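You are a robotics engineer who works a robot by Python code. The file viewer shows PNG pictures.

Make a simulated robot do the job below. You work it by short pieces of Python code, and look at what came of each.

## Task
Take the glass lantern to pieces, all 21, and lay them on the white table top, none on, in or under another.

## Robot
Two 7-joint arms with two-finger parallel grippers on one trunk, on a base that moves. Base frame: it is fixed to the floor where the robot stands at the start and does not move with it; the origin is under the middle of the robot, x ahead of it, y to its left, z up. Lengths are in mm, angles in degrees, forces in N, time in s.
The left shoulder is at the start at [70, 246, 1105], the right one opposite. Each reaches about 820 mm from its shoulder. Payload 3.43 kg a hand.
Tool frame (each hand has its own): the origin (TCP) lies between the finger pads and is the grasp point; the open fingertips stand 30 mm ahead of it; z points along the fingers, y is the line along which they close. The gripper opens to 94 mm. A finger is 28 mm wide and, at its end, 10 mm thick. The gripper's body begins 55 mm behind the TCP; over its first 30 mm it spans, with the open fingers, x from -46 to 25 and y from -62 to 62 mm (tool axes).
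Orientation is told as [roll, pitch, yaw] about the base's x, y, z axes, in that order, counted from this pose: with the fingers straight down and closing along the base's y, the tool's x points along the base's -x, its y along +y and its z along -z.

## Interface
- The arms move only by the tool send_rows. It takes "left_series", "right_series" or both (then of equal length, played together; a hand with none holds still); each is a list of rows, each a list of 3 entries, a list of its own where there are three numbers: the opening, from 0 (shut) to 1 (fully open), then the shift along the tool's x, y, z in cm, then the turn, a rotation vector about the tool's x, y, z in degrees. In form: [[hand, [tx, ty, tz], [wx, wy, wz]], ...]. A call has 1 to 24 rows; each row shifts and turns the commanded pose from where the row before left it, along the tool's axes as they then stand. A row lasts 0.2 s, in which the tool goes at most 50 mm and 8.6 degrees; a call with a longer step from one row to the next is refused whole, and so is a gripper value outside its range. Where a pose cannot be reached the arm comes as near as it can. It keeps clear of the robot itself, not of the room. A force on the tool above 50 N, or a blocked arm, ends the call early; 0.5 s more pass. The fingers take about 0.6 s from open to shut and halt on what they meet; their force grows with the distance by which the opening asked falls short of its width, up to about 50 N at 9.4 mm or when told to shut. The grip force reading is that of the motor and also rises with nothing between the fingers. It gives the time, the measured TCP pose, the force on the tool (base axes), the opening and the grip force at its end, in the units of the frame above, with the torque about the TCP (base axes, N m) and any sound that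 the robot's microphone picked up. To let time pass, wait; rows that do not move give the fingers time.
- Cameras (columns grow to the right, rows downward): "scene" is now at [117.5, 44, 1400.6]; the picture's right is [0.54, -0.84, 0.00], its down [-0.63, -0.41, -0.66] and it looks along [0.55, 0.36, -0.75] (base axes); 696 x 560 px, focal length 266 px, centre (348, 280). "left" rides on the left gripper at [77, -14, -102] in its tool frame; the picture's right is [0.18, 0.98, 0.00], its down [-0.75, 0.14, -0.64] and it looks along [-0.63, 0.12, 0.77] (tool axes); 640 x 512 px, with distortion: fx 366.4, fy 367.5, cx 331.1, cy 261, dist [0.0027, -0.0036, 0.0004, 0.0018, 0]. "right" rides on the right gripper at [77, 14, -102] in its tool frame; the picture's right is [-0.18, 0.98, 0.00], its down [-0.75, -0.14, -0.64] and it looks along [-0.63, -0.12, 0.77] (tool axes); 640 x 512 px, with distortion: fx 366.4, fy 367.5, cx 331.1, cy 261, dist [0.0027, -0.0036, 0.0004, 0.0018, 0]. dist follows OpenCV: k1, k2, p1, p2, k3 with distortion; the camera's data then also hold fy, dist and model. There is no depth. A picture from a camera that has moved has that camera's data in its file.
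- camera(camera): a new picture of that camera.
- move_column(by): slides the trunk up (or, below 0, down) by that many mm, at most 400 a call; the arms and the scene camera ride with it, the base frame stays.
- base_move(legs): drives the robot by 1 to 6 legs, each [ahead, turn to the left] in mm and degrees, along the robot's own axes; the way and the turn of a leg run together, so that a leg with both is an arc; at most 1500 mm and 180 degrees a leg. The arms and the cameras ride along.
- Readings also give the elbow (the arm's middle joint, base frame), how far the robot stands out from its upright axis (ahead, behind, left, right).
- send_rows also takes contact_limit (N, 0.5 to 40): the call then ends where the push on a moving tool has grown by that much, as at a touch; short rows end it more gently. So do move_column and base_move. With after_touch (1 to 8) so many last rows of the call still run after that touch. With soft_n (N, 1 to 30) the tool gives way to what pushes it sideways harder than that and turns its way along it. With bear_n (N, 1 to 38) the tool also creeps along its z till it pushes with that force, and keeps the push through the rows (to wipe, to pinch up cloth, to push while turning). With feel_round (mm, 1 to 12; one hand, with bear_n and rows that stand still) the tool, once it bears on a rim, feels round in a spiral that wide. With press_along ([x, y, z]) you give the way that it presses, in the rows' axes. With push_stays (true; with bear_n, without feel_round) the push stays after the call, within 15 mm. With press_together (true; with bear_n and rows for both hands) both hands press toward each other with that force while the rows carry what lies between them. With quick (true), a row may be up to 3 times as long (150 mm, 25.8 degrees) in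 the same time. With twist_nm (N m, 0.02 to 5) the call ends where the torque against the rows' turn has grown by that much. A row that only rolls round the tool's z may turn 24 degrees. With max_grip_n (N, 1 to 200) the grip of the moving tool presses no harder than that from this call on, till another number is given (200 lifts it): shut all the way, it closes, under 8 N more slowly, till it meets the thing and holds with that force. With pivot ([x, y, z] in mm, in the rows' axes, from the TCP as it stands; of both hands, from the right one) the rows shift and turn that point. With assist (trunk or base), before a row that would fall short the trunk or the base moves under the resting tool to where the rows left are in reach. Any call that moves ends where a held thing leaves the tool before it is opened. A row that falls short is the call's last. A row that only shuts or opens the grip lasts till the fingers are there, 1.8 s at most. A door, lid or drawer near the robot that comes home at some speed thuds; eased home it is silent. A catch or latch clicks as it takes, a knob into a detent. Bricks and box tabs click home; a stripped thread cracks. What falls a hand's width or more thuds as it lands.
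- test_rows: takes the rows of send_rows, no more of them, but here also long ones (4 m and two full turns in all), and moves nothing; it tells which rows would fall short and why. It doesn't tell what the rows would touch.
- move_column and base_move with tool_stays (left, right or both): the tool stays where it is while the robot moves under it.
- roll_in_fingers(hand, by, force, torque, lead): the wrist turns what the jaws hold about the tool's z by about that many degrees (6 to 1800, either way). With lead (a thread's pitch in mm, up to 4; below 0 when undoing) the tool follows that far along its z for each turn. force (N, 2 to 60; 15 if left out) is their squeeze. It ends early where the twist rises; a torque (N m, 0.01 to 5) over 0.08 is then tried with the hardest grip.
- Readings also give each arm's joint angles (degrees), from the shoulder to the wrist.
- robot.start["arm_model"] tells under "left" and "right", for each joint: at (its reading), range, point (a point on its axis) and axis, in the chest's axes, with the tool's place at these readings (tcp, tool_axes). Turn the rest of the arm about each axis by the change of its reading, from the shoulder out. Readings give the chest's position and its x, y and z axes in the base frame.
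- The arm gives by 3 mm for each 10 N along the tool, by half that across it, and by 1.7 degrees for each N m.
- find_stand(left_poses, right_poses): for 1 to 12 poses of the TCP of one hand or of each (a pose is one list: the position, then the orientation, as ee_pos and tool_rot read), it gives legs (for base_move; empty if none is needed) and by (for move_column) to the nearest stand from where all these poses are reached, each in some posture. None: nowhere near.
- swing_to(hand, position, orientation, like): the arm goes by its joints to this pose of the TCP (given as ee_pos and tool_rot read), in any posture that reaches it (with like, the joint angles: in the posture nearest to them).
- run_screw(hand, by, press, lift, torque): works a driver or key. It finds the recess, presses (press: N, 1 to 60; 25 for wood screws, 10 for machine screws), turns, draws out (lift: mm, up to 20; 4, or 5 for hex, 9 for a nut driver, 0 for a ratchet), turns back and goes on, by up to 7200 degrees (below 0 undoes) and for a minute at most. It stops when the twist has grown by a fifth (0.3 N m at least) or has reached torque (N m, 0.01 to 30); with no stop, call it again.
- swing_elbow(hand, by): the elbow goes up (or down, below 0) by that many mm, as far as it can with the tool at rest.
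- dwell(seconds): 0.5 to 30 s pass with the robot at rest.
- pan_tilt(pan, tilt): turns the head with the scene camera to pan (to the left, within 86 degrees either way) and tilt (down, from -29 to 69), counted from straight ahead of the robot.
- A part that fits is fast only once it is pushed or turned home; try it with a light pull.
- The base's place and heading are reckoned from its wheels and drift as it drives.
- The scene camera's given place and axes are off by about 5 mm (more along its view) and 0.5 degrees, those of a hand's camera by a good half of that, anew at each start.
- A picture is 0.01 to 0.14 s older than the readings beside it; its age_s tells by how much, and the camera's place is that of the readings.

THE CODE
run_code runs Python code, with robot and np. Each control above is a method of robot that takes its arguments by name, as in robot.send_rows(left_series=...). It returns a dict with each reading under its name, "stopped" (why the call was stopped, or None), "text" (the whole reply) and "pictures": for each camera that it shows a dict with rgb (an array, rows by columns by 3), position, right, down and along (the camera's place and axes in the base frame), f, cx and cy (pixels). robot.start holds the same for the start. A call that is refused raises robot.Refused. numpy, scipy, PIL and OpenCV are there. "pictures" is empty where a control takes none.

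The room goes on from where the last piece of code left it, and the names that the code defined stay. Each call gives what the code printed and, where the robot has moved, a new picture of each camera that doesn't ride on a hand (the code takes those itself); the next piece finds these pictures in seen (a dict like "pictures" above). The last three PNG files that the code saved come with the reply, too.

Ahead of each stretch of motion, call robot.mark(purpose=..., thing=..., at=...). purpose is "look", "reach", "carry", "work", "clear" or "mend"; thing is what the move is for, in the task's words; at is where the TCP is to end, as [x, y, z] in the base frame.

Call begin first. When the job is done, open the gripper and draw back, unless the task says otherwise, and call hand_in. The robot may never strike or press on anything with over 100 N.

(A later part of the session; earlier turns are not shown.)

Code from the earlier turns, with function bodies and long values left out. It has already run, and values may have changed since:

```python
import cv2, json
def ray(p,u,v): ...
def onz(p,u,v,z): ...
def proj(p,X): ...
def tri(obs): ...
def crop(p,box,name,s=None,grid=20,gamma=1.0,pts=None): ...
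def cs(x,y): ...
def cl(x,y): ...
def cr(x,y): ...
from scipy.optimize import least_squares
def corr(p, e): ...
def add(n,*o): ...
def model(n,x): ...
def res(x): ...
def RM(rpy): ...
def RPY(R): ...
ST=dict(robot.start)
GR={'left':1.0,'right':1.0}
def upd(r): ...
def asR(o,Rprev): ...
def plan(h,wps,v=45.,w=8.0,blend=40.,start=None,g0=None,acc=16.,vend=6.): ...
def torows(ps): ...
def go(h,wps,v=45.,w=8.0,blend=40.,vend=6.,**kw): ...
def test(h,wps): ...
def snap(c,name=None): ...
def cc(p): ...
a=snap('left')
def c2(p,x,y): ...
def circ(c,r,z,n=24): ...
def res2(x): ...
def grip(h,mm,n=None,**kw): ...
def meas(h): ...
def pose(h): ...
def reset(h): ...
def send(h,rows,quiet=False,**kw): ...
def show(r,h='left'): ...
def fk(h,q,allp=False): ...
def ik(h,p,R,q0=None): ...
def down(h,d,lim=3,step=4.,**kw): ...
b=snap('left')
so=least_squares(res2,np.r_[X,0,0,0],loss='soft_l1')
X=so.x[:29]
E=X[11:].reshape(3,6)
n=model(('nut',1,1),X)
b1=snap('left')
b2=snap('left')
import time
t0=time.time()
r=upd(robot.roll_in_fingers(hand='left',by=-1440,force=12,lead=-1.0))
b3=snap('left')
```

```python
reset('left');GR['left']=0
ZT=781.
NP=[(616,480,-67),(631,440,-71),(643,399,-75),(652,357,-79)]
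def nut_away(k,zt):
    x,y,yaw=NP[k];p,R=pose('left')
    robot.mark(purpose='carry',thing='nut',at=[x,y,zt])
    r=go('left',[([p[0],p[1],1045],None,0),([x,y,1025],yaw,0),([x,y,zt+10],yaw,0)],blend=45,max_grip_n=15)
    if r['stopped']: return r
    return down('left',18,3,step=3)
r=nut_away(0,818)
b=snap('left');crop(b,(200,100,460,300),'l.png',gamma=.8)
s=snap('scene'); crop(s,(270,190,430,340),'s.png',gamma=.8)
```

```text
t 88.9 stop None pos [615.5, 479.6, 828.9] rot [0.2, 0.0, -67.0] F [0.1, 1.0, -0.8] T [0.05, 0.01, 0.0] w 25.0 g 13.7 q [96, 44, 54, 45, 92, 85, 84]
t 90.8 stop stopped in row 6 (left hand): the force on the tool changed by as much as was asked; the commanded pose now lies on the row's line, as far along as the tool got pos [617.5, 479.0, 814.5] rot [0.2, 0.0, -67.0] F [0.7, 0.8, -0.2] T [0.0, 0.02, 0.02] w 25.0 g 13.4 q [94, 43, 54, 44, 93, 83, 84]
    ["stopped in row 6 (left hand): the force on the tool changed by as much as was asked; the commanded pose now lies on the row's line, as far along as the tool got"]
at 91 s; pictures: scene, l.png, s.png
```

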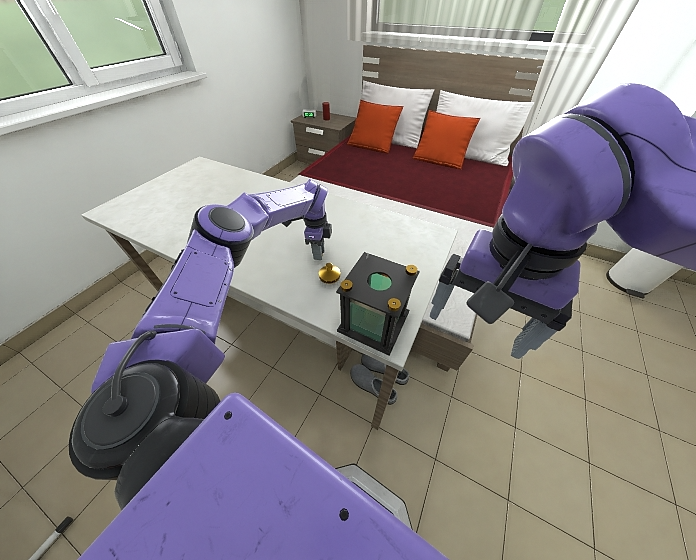

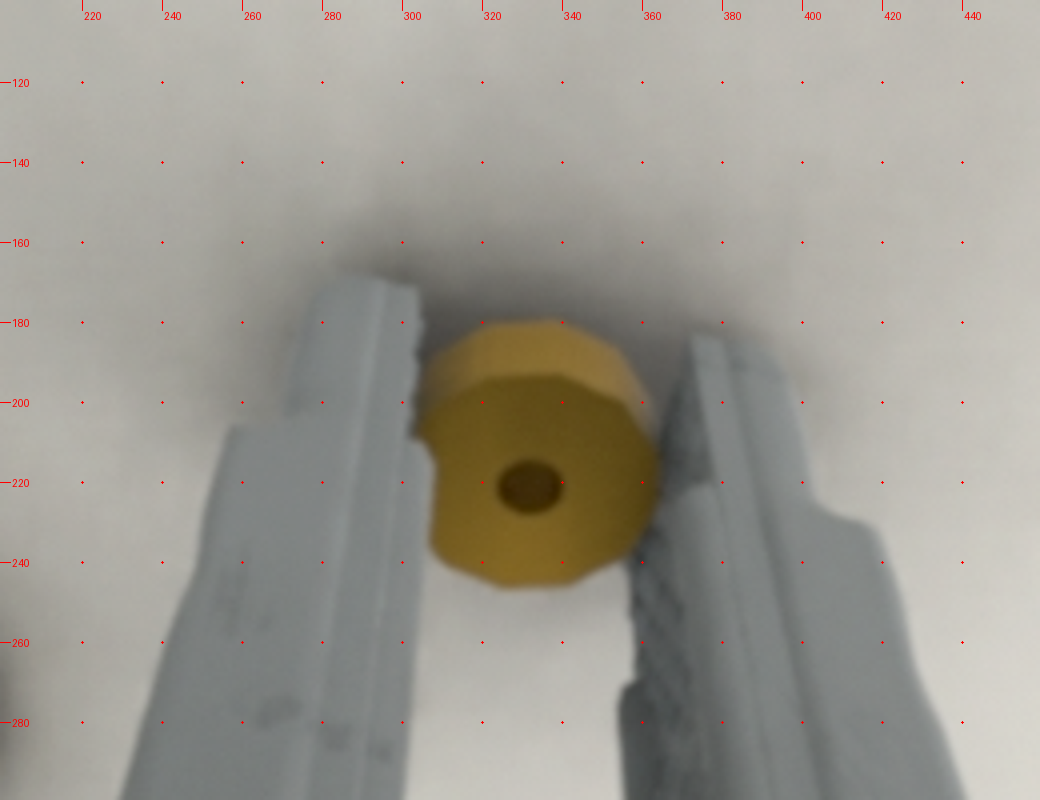

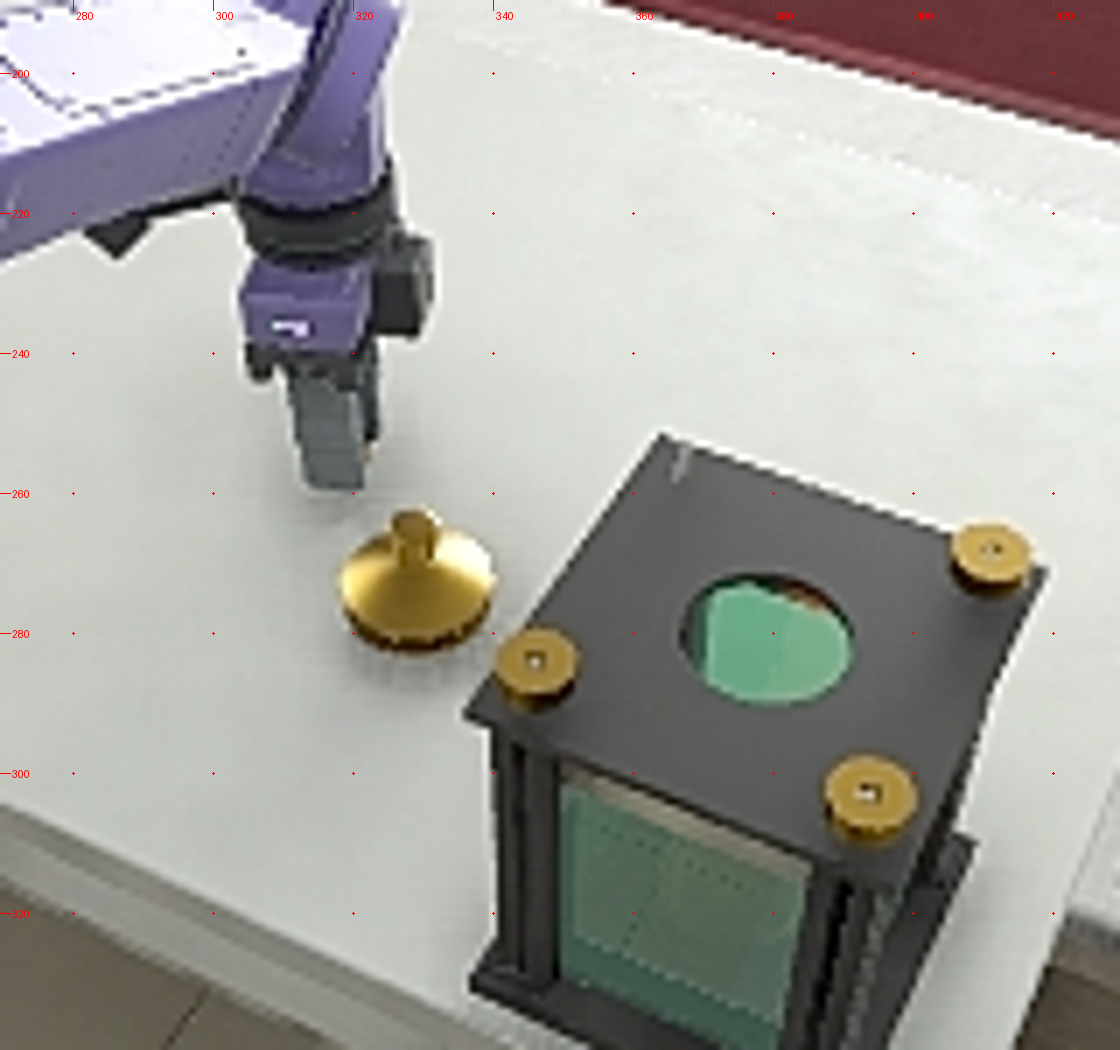

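```python
def to_nut(i,j,name,yaw=-110):
    p,R=pose('left')
    robot.mark(purpose='clear',thing='nut',at=[p[0],p[1],900])
    grip('left',38,quiet=True)
    n=model(('nut',i,j),X)
    robot.mark(purpose='reach',thing=name,at=[n[0],n[1],1005])
    r=go('left',[([p[0]-10,p[1]-5,1030],None,None),([n[0],n[1],1035],yaw,None),([n[0],n[1],1005],yaw,None)],blend=55)
    b=snap('left')
    return b,n
def find_nut(b,n):
    q=cc(b);u,v=proj(q,n)[0]
    hsv=cv2.cvtColor(b['rgb'],cv2.COLOR_RGB2HSV)
    m=((hsv[...,1]>110)&(hsv[...,2]>55)&(hsv[...,0]>10)&(hsv[...,0]<35)).astype(np.uint8)
    k,lab,st,ce=cv2.connectedComponentsWithStats(1-m)
    c=[(np.hypot(*(ce[i]-[u,v])),i) for i in range(1,k) if 40<st[i,4]<400]
    d,i=min(c); return onz(q,*ce[i],n[2]),d
b,n=to_nut(-1,1,'near left nut')
m,d=find_nut(b,n);print(n,m,d)
crop(cc(b),(0,0,640,400),'l.png',gamma=.7,s=2,grid=40,pts=circ(m,13,m[2]))
```

```text
t 94.8 stop None pos [425.7, 246.9, 1004.8] rot [-0.1, 0.2, -110.2] F [0.1, 0.1, 0.8] T [0.0, -0.01, 0.01] w 38.2 g 0.0 q [138, 60, 52, 120, 80, 102, 88]
[427.36250846 246.59296941 963.08142458] [428.34032297 244.99939748 963.08142458] 4.015459375462719
at 95 s; pictures: scene, l.png
```

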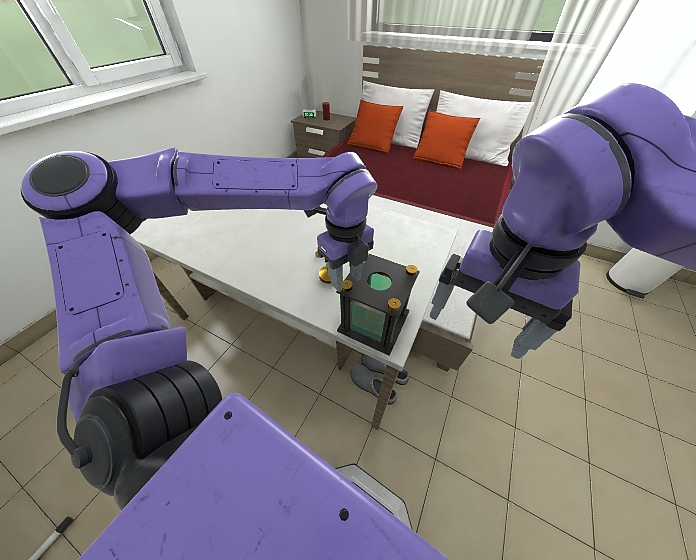

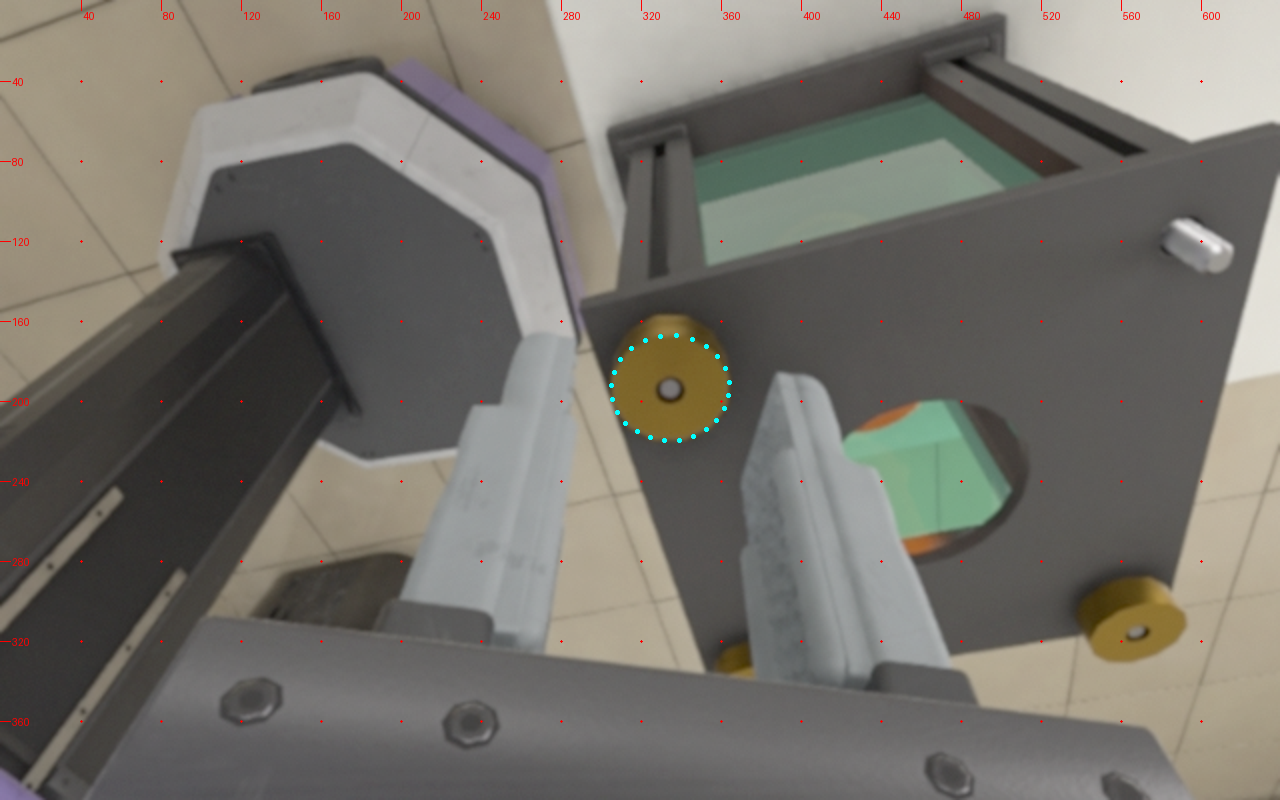

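```python
Mc=np.stack([[0.1830,0.9831,0.0007],[-0.7540,0.1409,-0.6416],[-0.6309,0.1170,0.7670]],1)
def tcp_from(b):
    M=np.stack([b['right'],b['down'],b['along']],1);R=M@np.linalg.inv(Mc);return (b['position']-R@[77,-15,-102]).round(1),RPY(R).round(2)
print(tcp_from(b),pose('left')[0],RPY(pose('left')[1]),fk('left',ST['left_joint angles'])[0])
for q in (a,b1,b2,b3): print(tcp_from(q))
def undo(m,name):
    robot.mark(purpose='reach',thing=name,at=[m[0],m[1],984])
    go('left',[([m[0],m[1],984],None,35)],v=20)
    robot.mark(purpose='work',thing=name,at=[m[0],m[1],992])
    r=upd(robot.roll_in_fingers(hand='left',by=-1800,force=14,lead=-1.0)); show(r)
    reset('left');GR['left']=0 if 'held' in (r['stopped'] or '') else r['left_width']/94
    return r
r=undo(.7*m+.3*n,'near left nut')
b=snap('left');crop(b,(0,0,640,400),'l.png',gamma=.7,s=2,grid=40)
```

```text
(array([ 426.7,  246.2, 1004.7]), array([ 7.0000e-02,  2.1000e-01, -1.1005e+02])) [ 426.80833898  246.69531294 1004.93333333] [-3.32557029e-02  6.67054329e-02 -1.10066628e+02] [ 424.81221659  246.78899094 1005.90448598]
(array([ 486.8,  199. , 1074.2]), array([ -0.1 ,  -0.2 , -40.05]))
(array([538.1, 254.8, 984.8]), array([ -0.18,   0.13, -85.17]))
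(array([537. , 256.2, 985.5]), array([ 3.000e-02, -3.100e-01, -8.475e+01]))
(array([535.8, 256.4, 992.7]), array([ 5.400e-01, -3.000e-02, -3.442e+01]))
t 95.8 stop None pos [427.2, 245.6, 984.1] rot [-0.1, 0.2, -110.2] F [0.0, -0.3, 0.5] T [0.02, 0.0, -0.01] w 35.2 g 0.1 q [136, 61, 51, 120, 79, 99, 90]
t 160.3 stop it has come off its thread and is still held pos [426.9, 246.1, 993.0] rot [1.0, -0.2, -50.1] F [0.8, 0.1, -0.1] T [0.03, 0.03, 0.02] w 23.3 g 13.1 q [140, 60, 48, 121, 81, 98, 151]
    ['fingers rolled: -1501.0', 'strokes: 10']
at 160 s; pictures: scene, l.png
```

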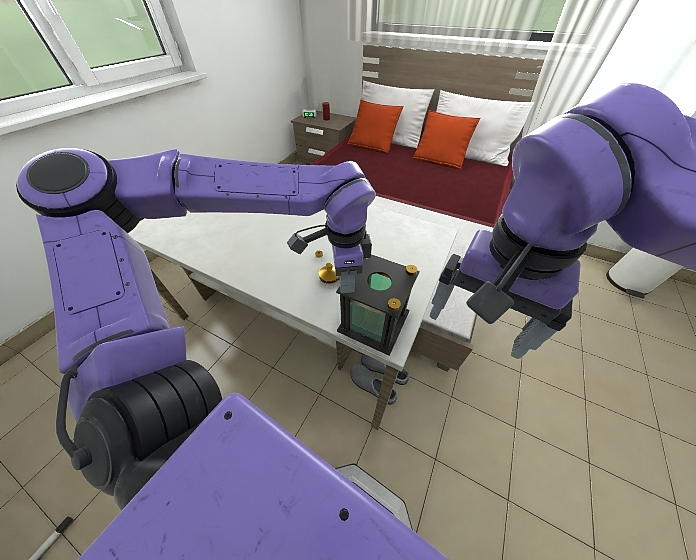

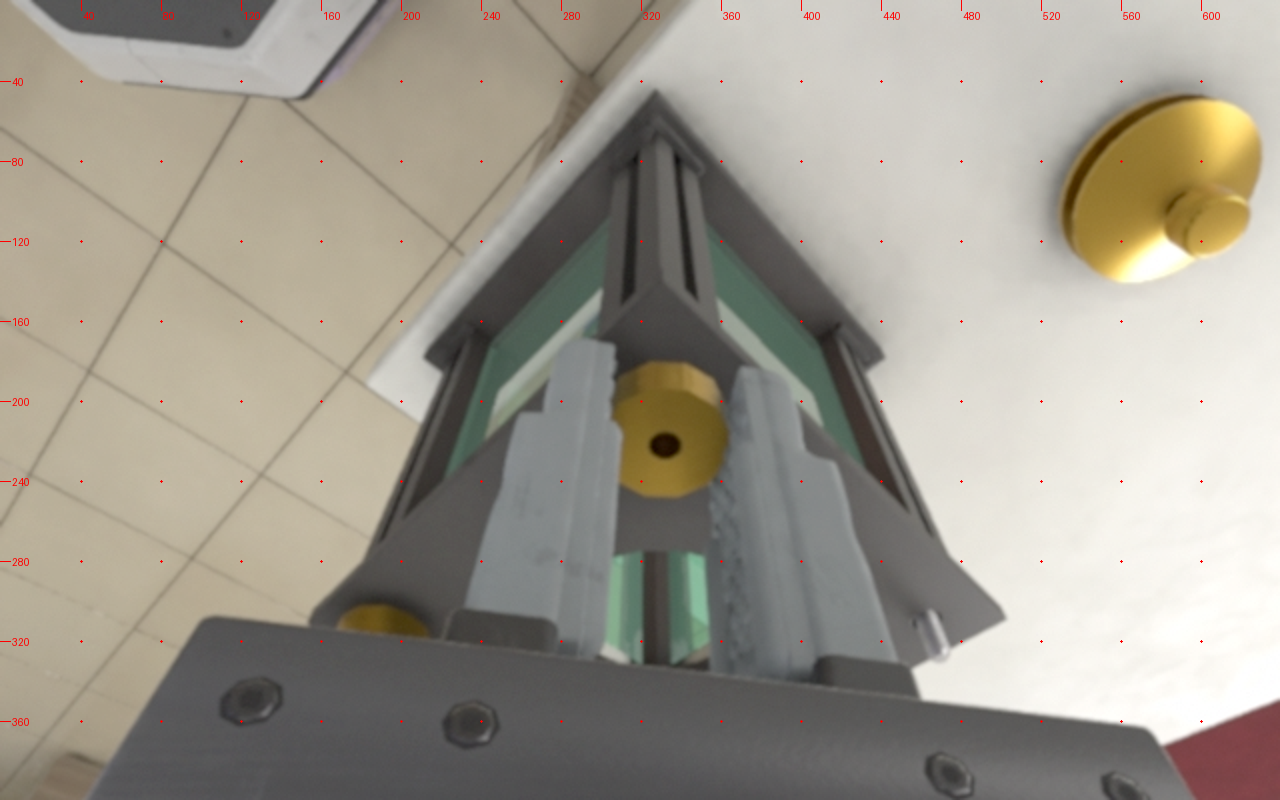

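```python
r=nut_away(1,814)
assert r['stopped'] and 'force' in r['stopped'] and r['left_ee_pos'][2]<819
b,n=to_nut(1,-1,'far right nut')
m,d=find_nut(b,n);print(n,m,d)
crop(cc(b),(0,0,640,400),'l.png',gamma=.7,s=2,grid=40,pts=circ(m,13,m[2]))
```

```text
t 162.2 stop stopped in row 6 (left hand): the held thing left the tool; the commanded pose is now the measured one pos [519.7, 335.1, 1036.6] rot [0.4, -0.3, -59.5] F [0.1, -0.6, -0.9] T [0.03, -0.01, 0.02] w 0.1 g 0.1 q [139, 54, 45, 94, 83, 104, 116]
    ['heard: thud, thud', 'stopped in row 6 (left hand): the held thing left the tool; the commanded pose is now the measured one']
Traceback (most recent call last):
  File "code18", line 3, in <module>
    assert r['stopped'] and 'force' in r['stopped'] and r['left_ee_pos'][2]<819
           ^^^^^^^^^^^^^^^^^^^^^^^^^^^^^^^^^^^^^^^^^^^^^^^^^^^^^^^^^^^^^^^^^^^^
AssertionError
at 163 s; pictures: scene
```

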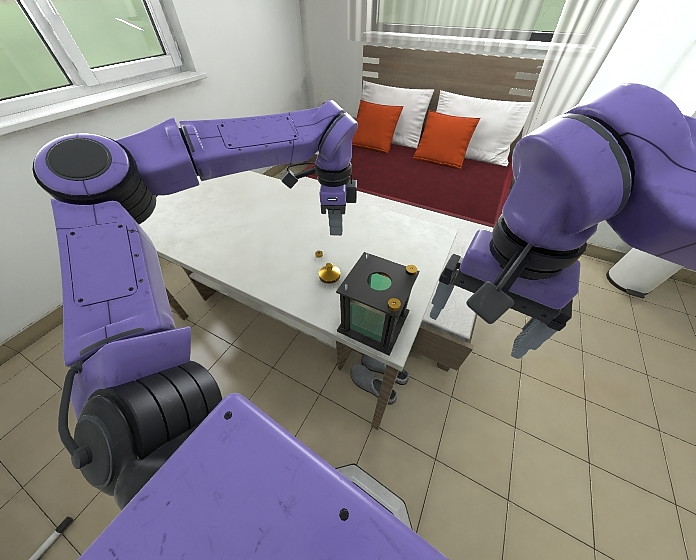

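```python
s=snap('scene');crop(s,(150,220,550,560),'s.png',s=3,grid=40,gamma=.8)
l=snap('left');crop(l,(0,0,640,512),'l.png',s=2,grid=40,gamma=.8)
rr=snap('right');crop(rr,(0,0,640,512),'r.png',s=2,grid=40,gamma=.8)
```

```text
at 164 s; pictures: s.png, l.png, r.png
```

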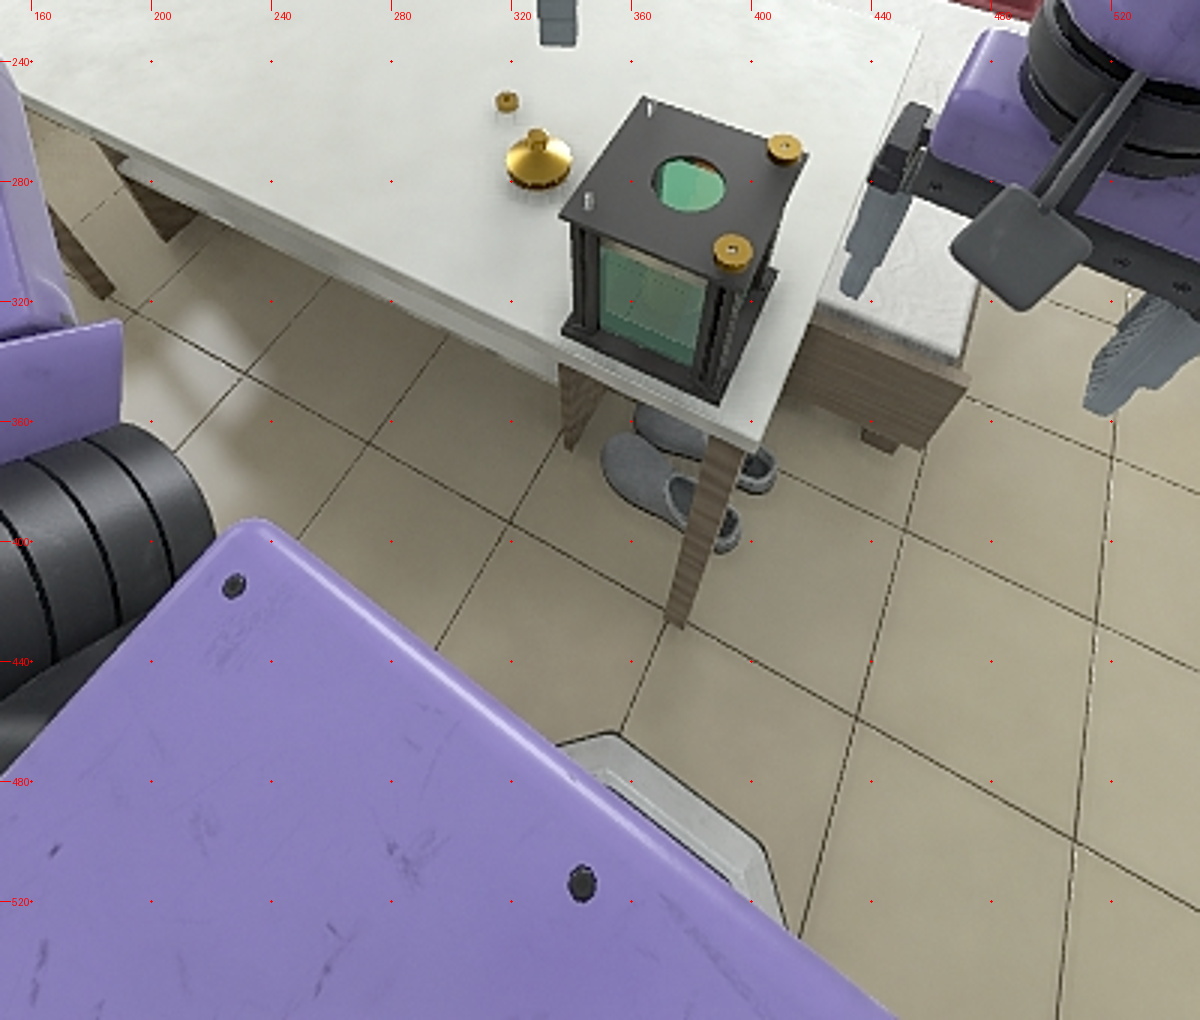

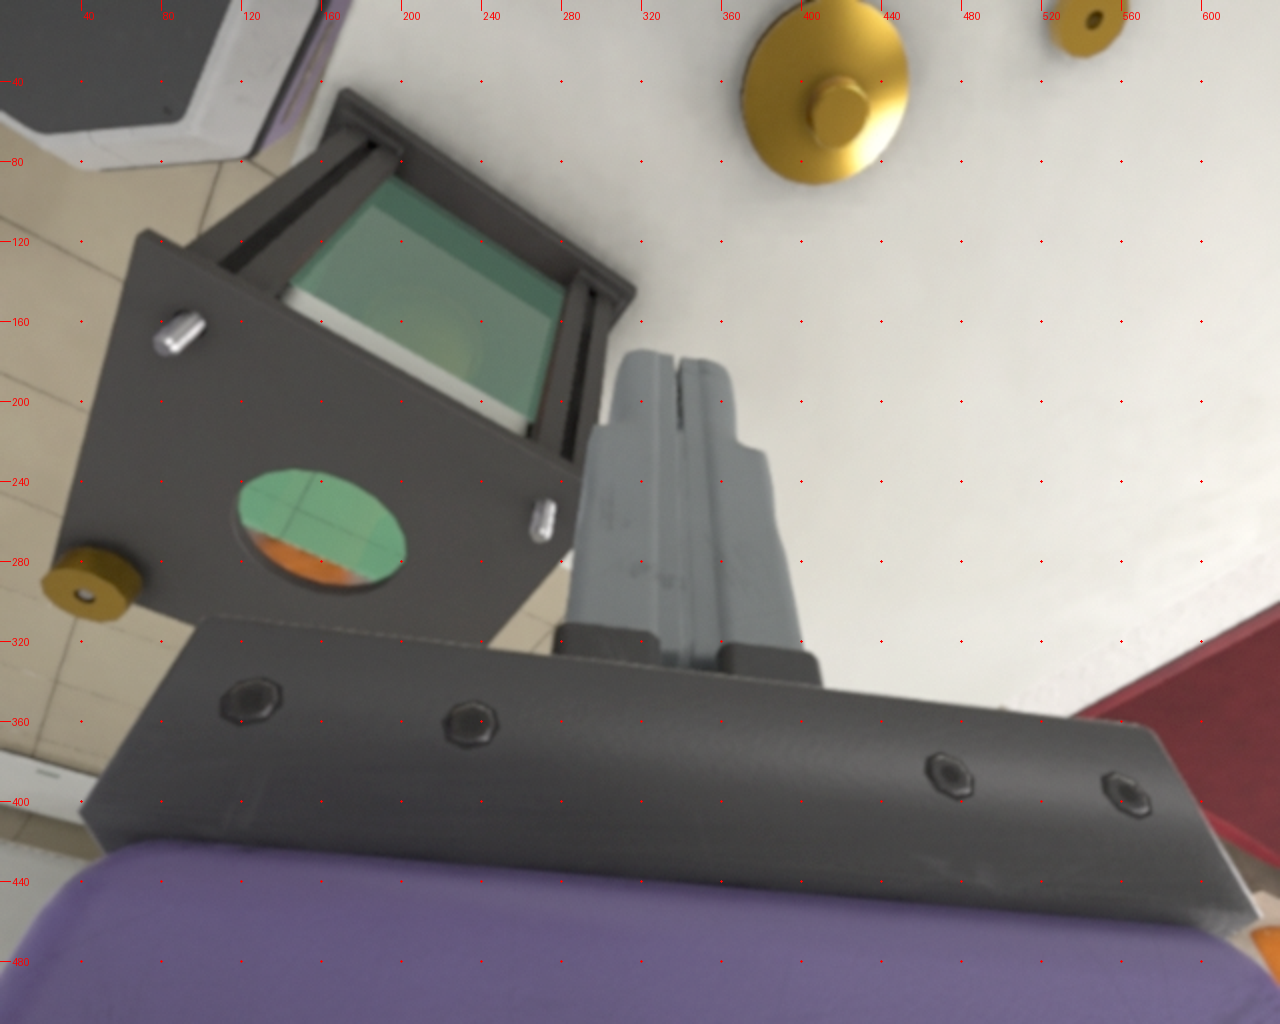

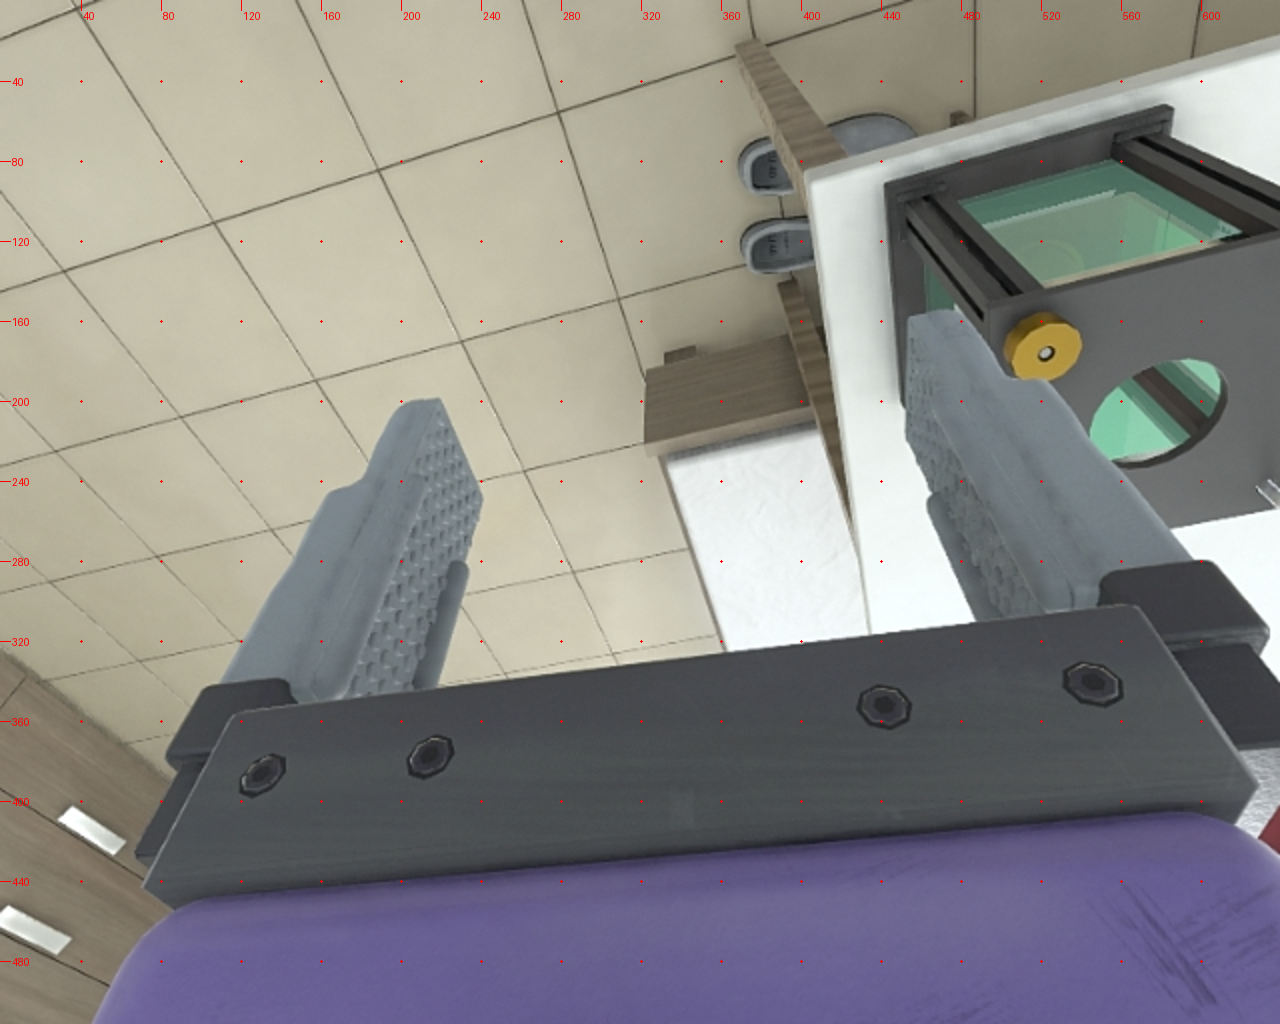

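```python
time.sleep(3)
rs=[robot.camera(camera='scene') for i in range(4)]
print([x['text'][:200] for x in rs])
avg=np.mean([x['pictures']['scene']['rgb'] for x in rs],0).astype(np.uint8)
s=dict(rs[-1]['pictures']['scene'],rgb=avg,cam='scene')
crop(s,(0,0,696,560),'s.png',s=2,grid=0,gamma=.8)
print([onz(cc(s),u,v,0).round() for u,v in [(235,392),(335,468),(300,440),(190,330)]])
print([onz(cc(l),u,v,0).round() for u,v in [(175,0),(145,80),(0,60)]])
```

```text
['taken', 'taken', 'taken', 'taken']
[array([198., 784.,   0.]), array([210., 172.,   0.]), array([211., 366.,   0.]), array([ 304., 1293.,    0.])]
[array([234.,  69.,   0.]), array([ 254., -161.,    0.]), array([ -72., -375.,    0.])]
at 164 s; pictures: s.png
```

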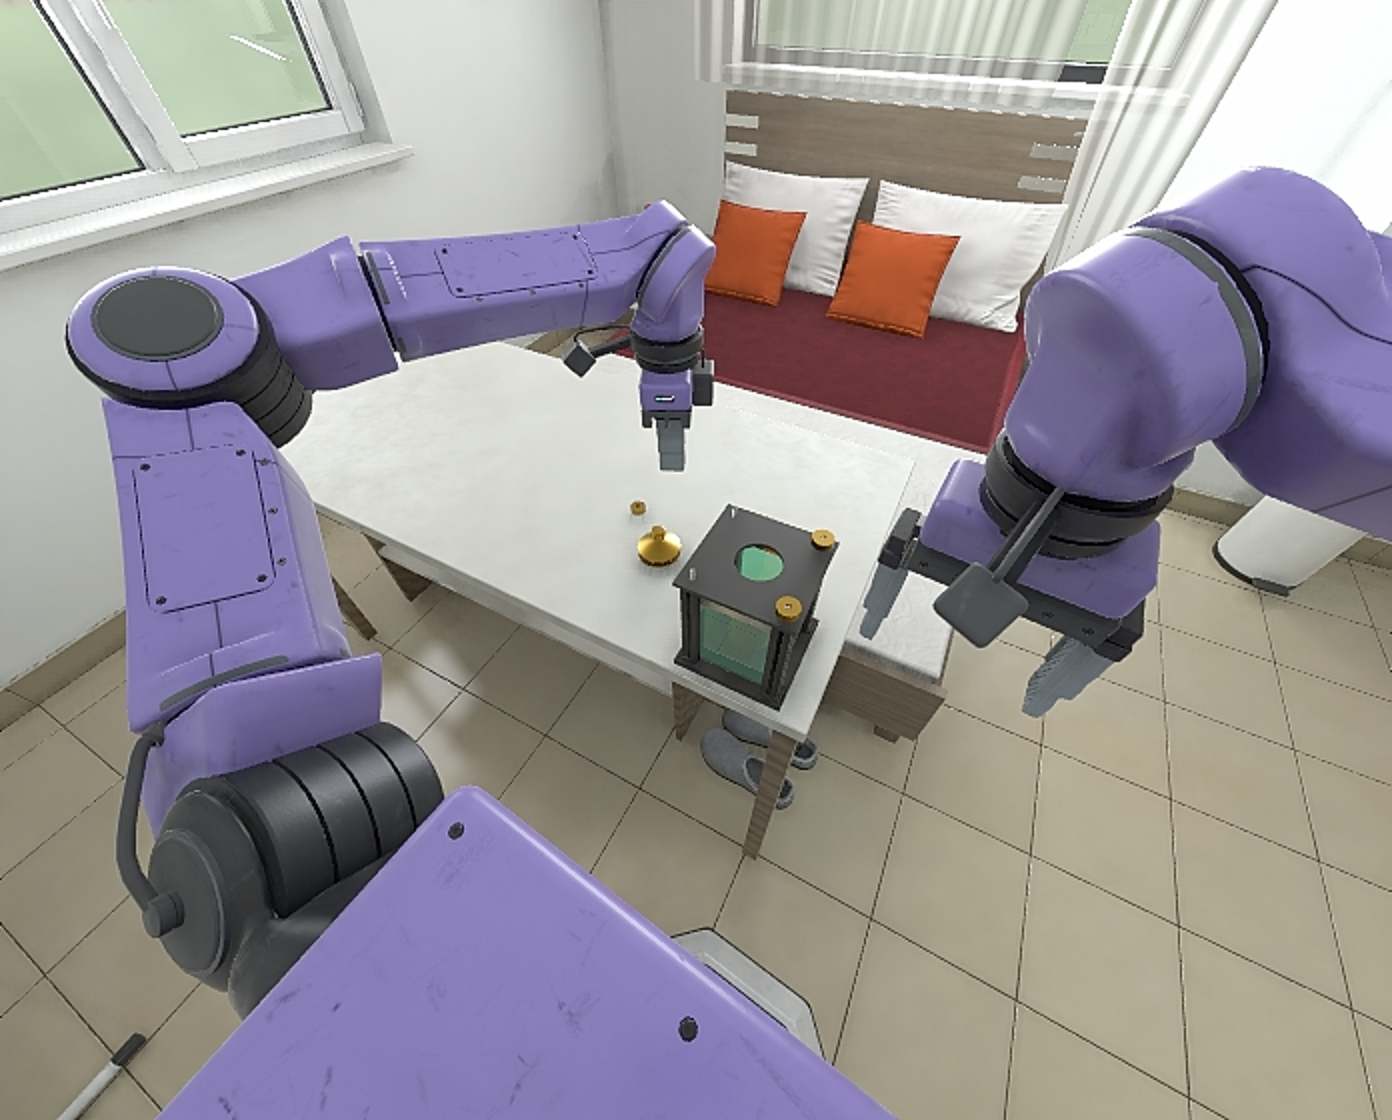

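```python
crop(b,(260,140,420,280),'l.png',gamma=.7)
for q in (b1,b3,b):
    t,R=tcp_from(q);R=RM(R)
    uv={id(b1):(330,219.3),id(b3):(332,220.8),id(b):(332.2,222.2)}[id(q)]
    o,d=ray(cc(q),*uv);o=R.T@(o-t);d=R.T@d;print(o-d*o[0]/d[0])
```

```text
[ 0.         -0.26699947 20.70866966]
[ 0.          0.5208487  19.84440436]
[ 0.          0.64008854 18.80304057]
at 164 s; pictures: l.png
```

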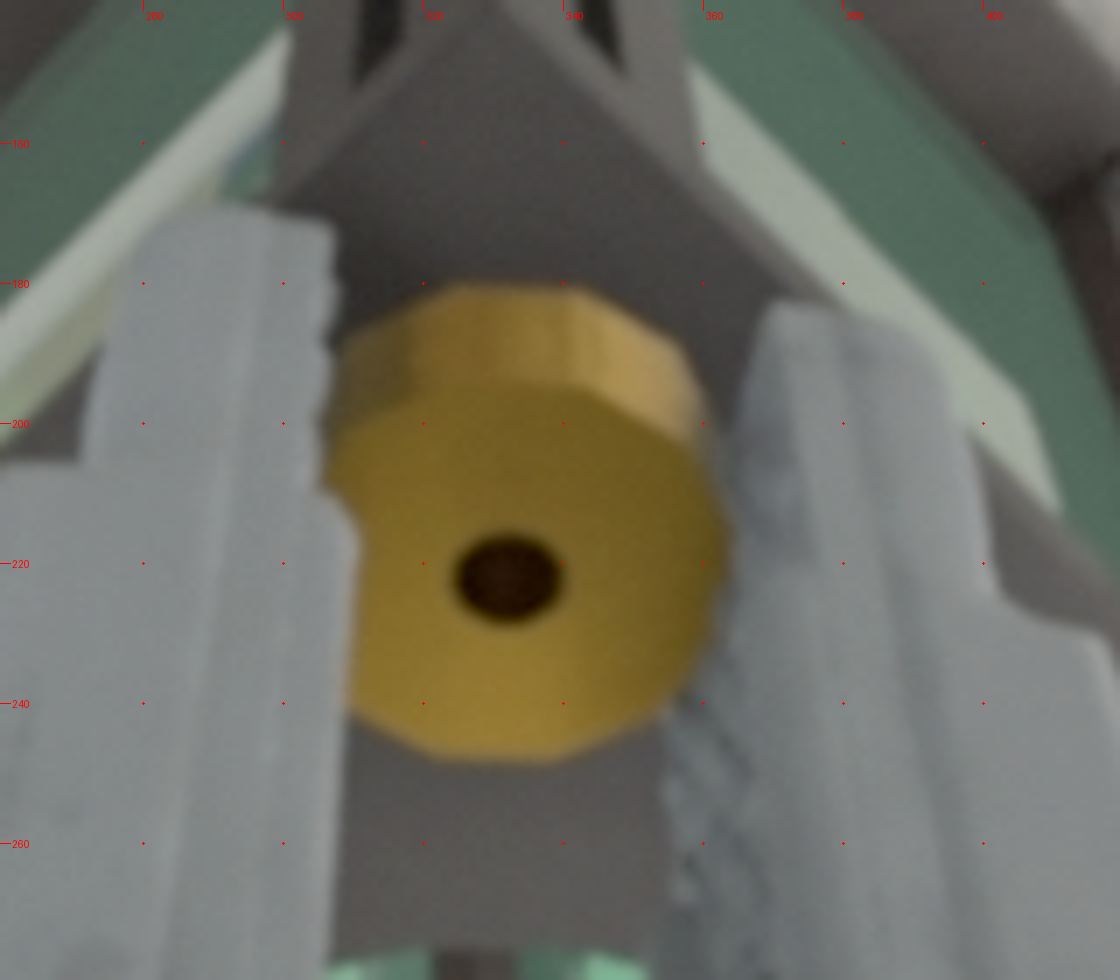

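```python
n=model(('nut',1,-1),X)
robot.mark(purpose='reach',thing='far right nut',at=[n[0],n[1],1005])
r=go('left',[([n[0],n[1],1036],-130,38),([n[0],n[1],1005],-130,None)],blend=55)
b=snap('left')
m,d=find_nut(b,n);print(n,m,d,tcp_from(b),pose('left')[0])
crop(cc(b),(0,0,640,512),'l.png',gamma=.7,s=2,grid=40,pts=circ(m,13,m[2]))
```

```text
t 167.0 stop None pos [545.1, 147.0, 1004.9] rot [-0.1, 0.2, -129.9] F [0.5, -0.6, 0.7] T [0.03, 0.01, 0.02] w 38.8 g 0.0 q [124, 30, 58, 87, 92, 95, 68]
[546.6617454  146.56666922 963.08142458] [546.73134892 145.15443847 963.08142458] 3.0153878933093705 (array([ 546.9,  145.3, 1002.9]), array([-1.5000e-01,  1.2000e-01, -1.2977e+02])) [ 545.8808727   146.78333461 1004.95      ]
at 167 s; pictures: scene, l.png
```

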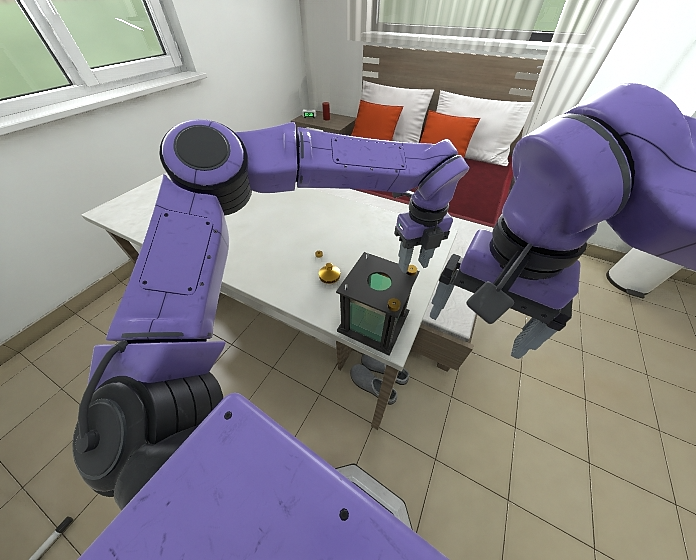

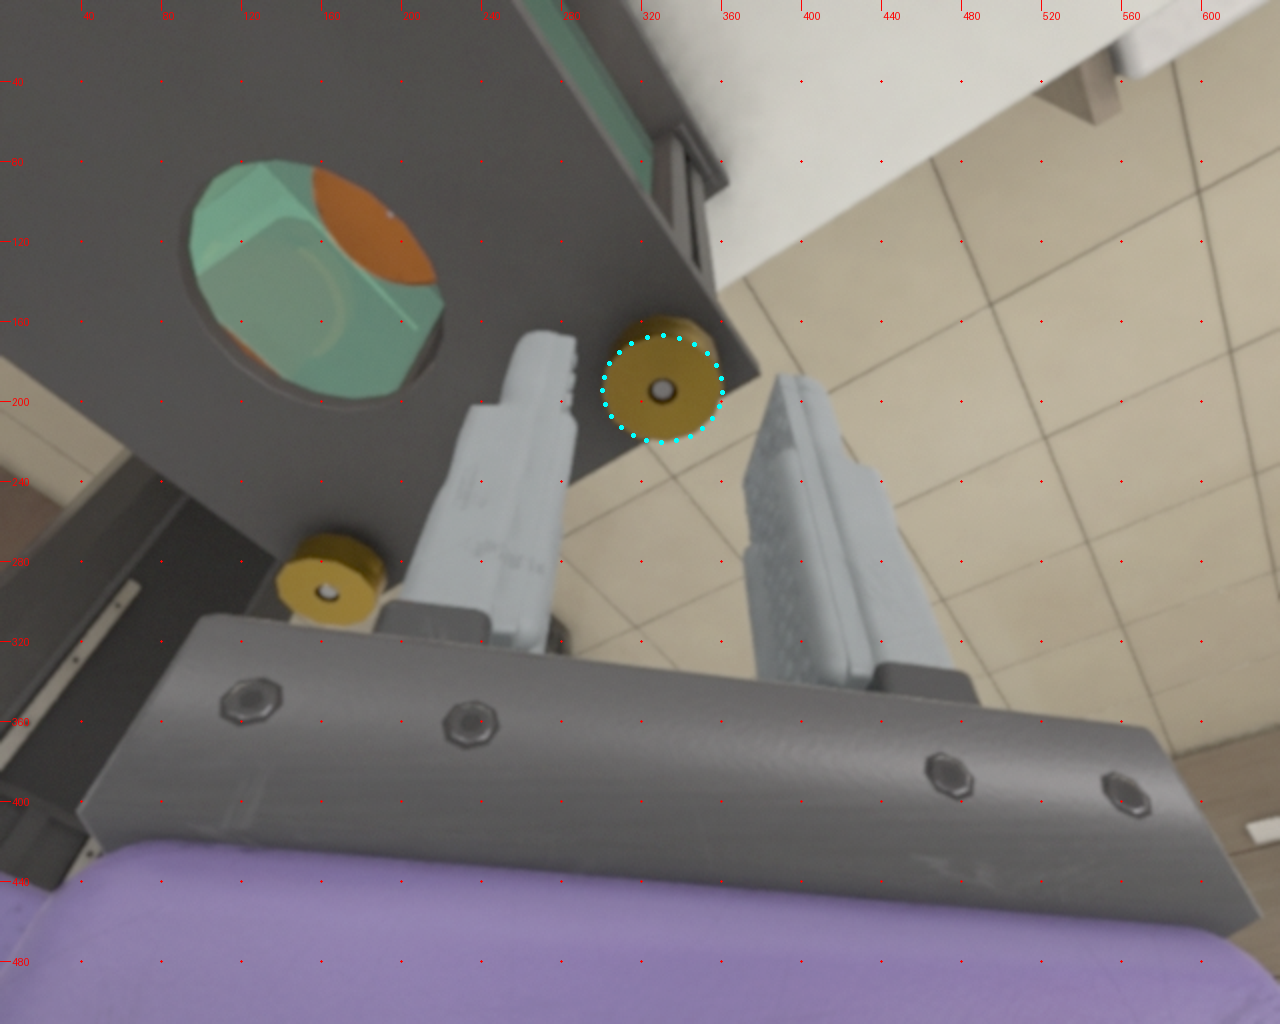

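```python
def undo(m,name,force=10):
    robot.mark(purpose='reach',thing=name,at=[m[0],m[1],982])
    go('left',[([m[0],m[1],982],None,35)],v=20)
    robot.mark(purpose='work',thing=name,at=[m[0],m[1],990])
    r=upd(robot.roll_in_fingers(hand='left',by=-1800,force=force,lead=-0.8)); show(r)
    reset('left');GR['left']=0 if 'held' in (r['stopped'] or '') else r['left_width']/94
    return r
r=undo([546,146],'far right nut')
b=snap('left');crop(b,(0,0,640,400),'l.png',gamma=.7,s=2,grid=40);crop(b,(260,140,420,280),'l2.png',gamma=.7)
```

```text
t 167.9 stop None pos [547.1, 144.6, 981.6] rot [-0.2, 0.1, -129.9] F [0.4, -0.3, 0.1] T [0.0, 0.02, 0.01] w 35.6 g 0.1 q [122, 30, 58, 88, 91, 93, 70]
t 227.1 stop it has come off its thread and is still held pos [545.4, 147.8, 989.1] rot [-0.2, -0.7, -49.7] F [1.2, 0.2, -0.6] T [-0.01, 0.0, -0.02] w 25.3 g 13.2 q [118, 33, 64, 88, 84, 98, 149]
    ['fingers rolled: -1520.0', 'strokes: 9']
at 227 s; pictures: scene, l.png, l2.png
```

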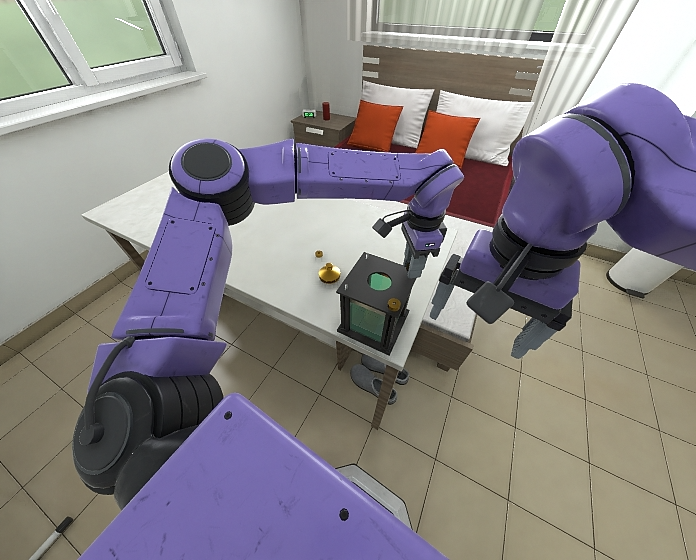

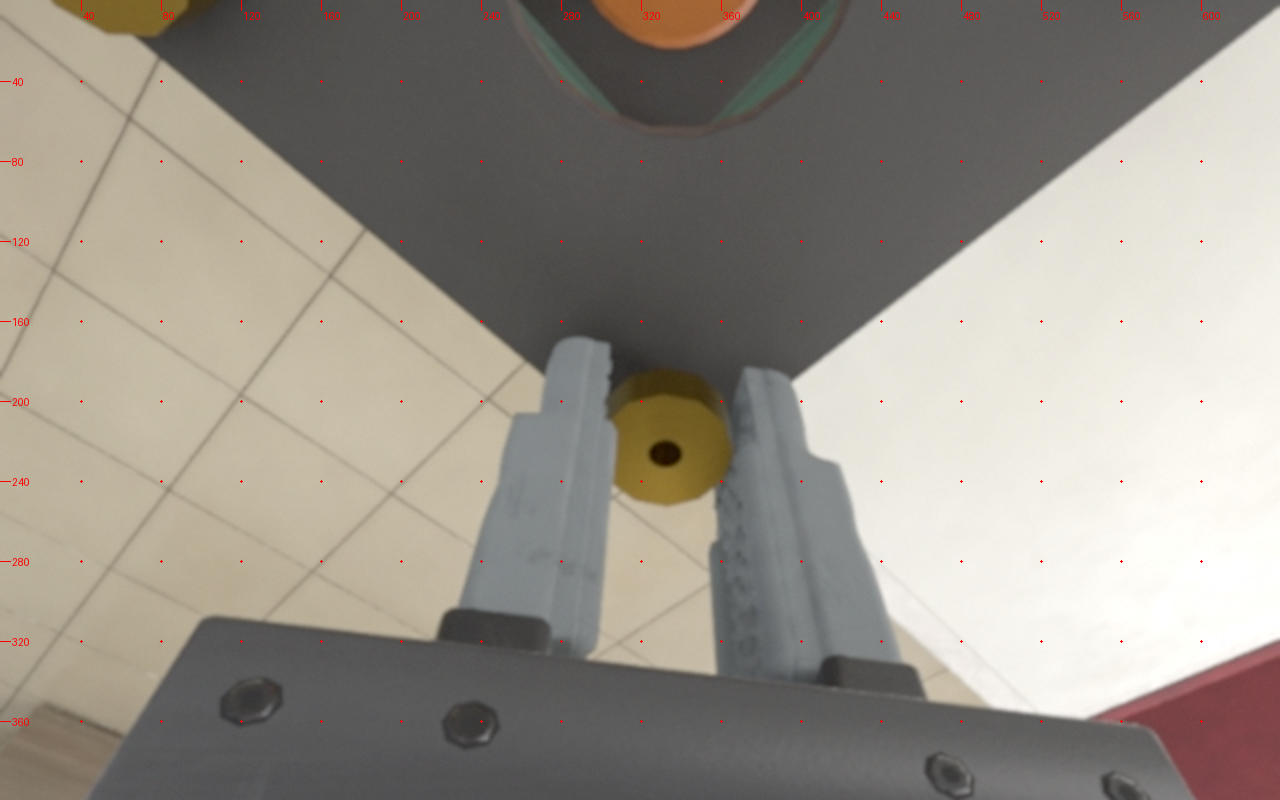

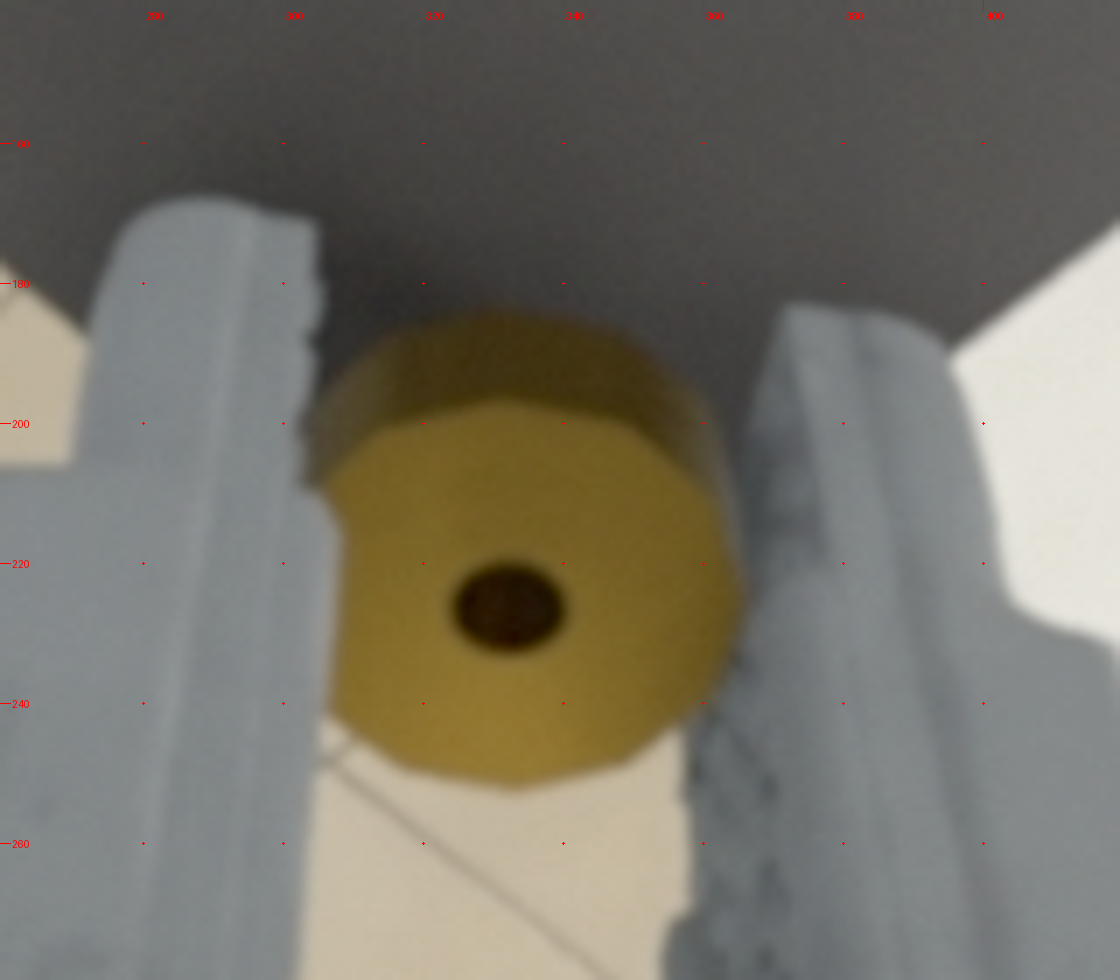

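```python
p,R=pose('left')
robot.mark(purpose='carry',thing='far right nut',at=[631,440,812])
r=down('left',-14,3,step=2,max_grip_n=10)
b=snap('left');crop(b,(260,140,420,280),'l2.png',gamma=.7)
```

```text
t 229.1 stop None pos [546.3, 146.9, 1004.2] rot [-0.2, -0.7, -49.7] F [0.6, 0.4, -1.5] T [0.0, 0.03, 0.01] w 25.3 g 12.9 q [119, 32, 65, 88, 85, 99, 148]
at 229 s; pictures: scene, l2.png
```

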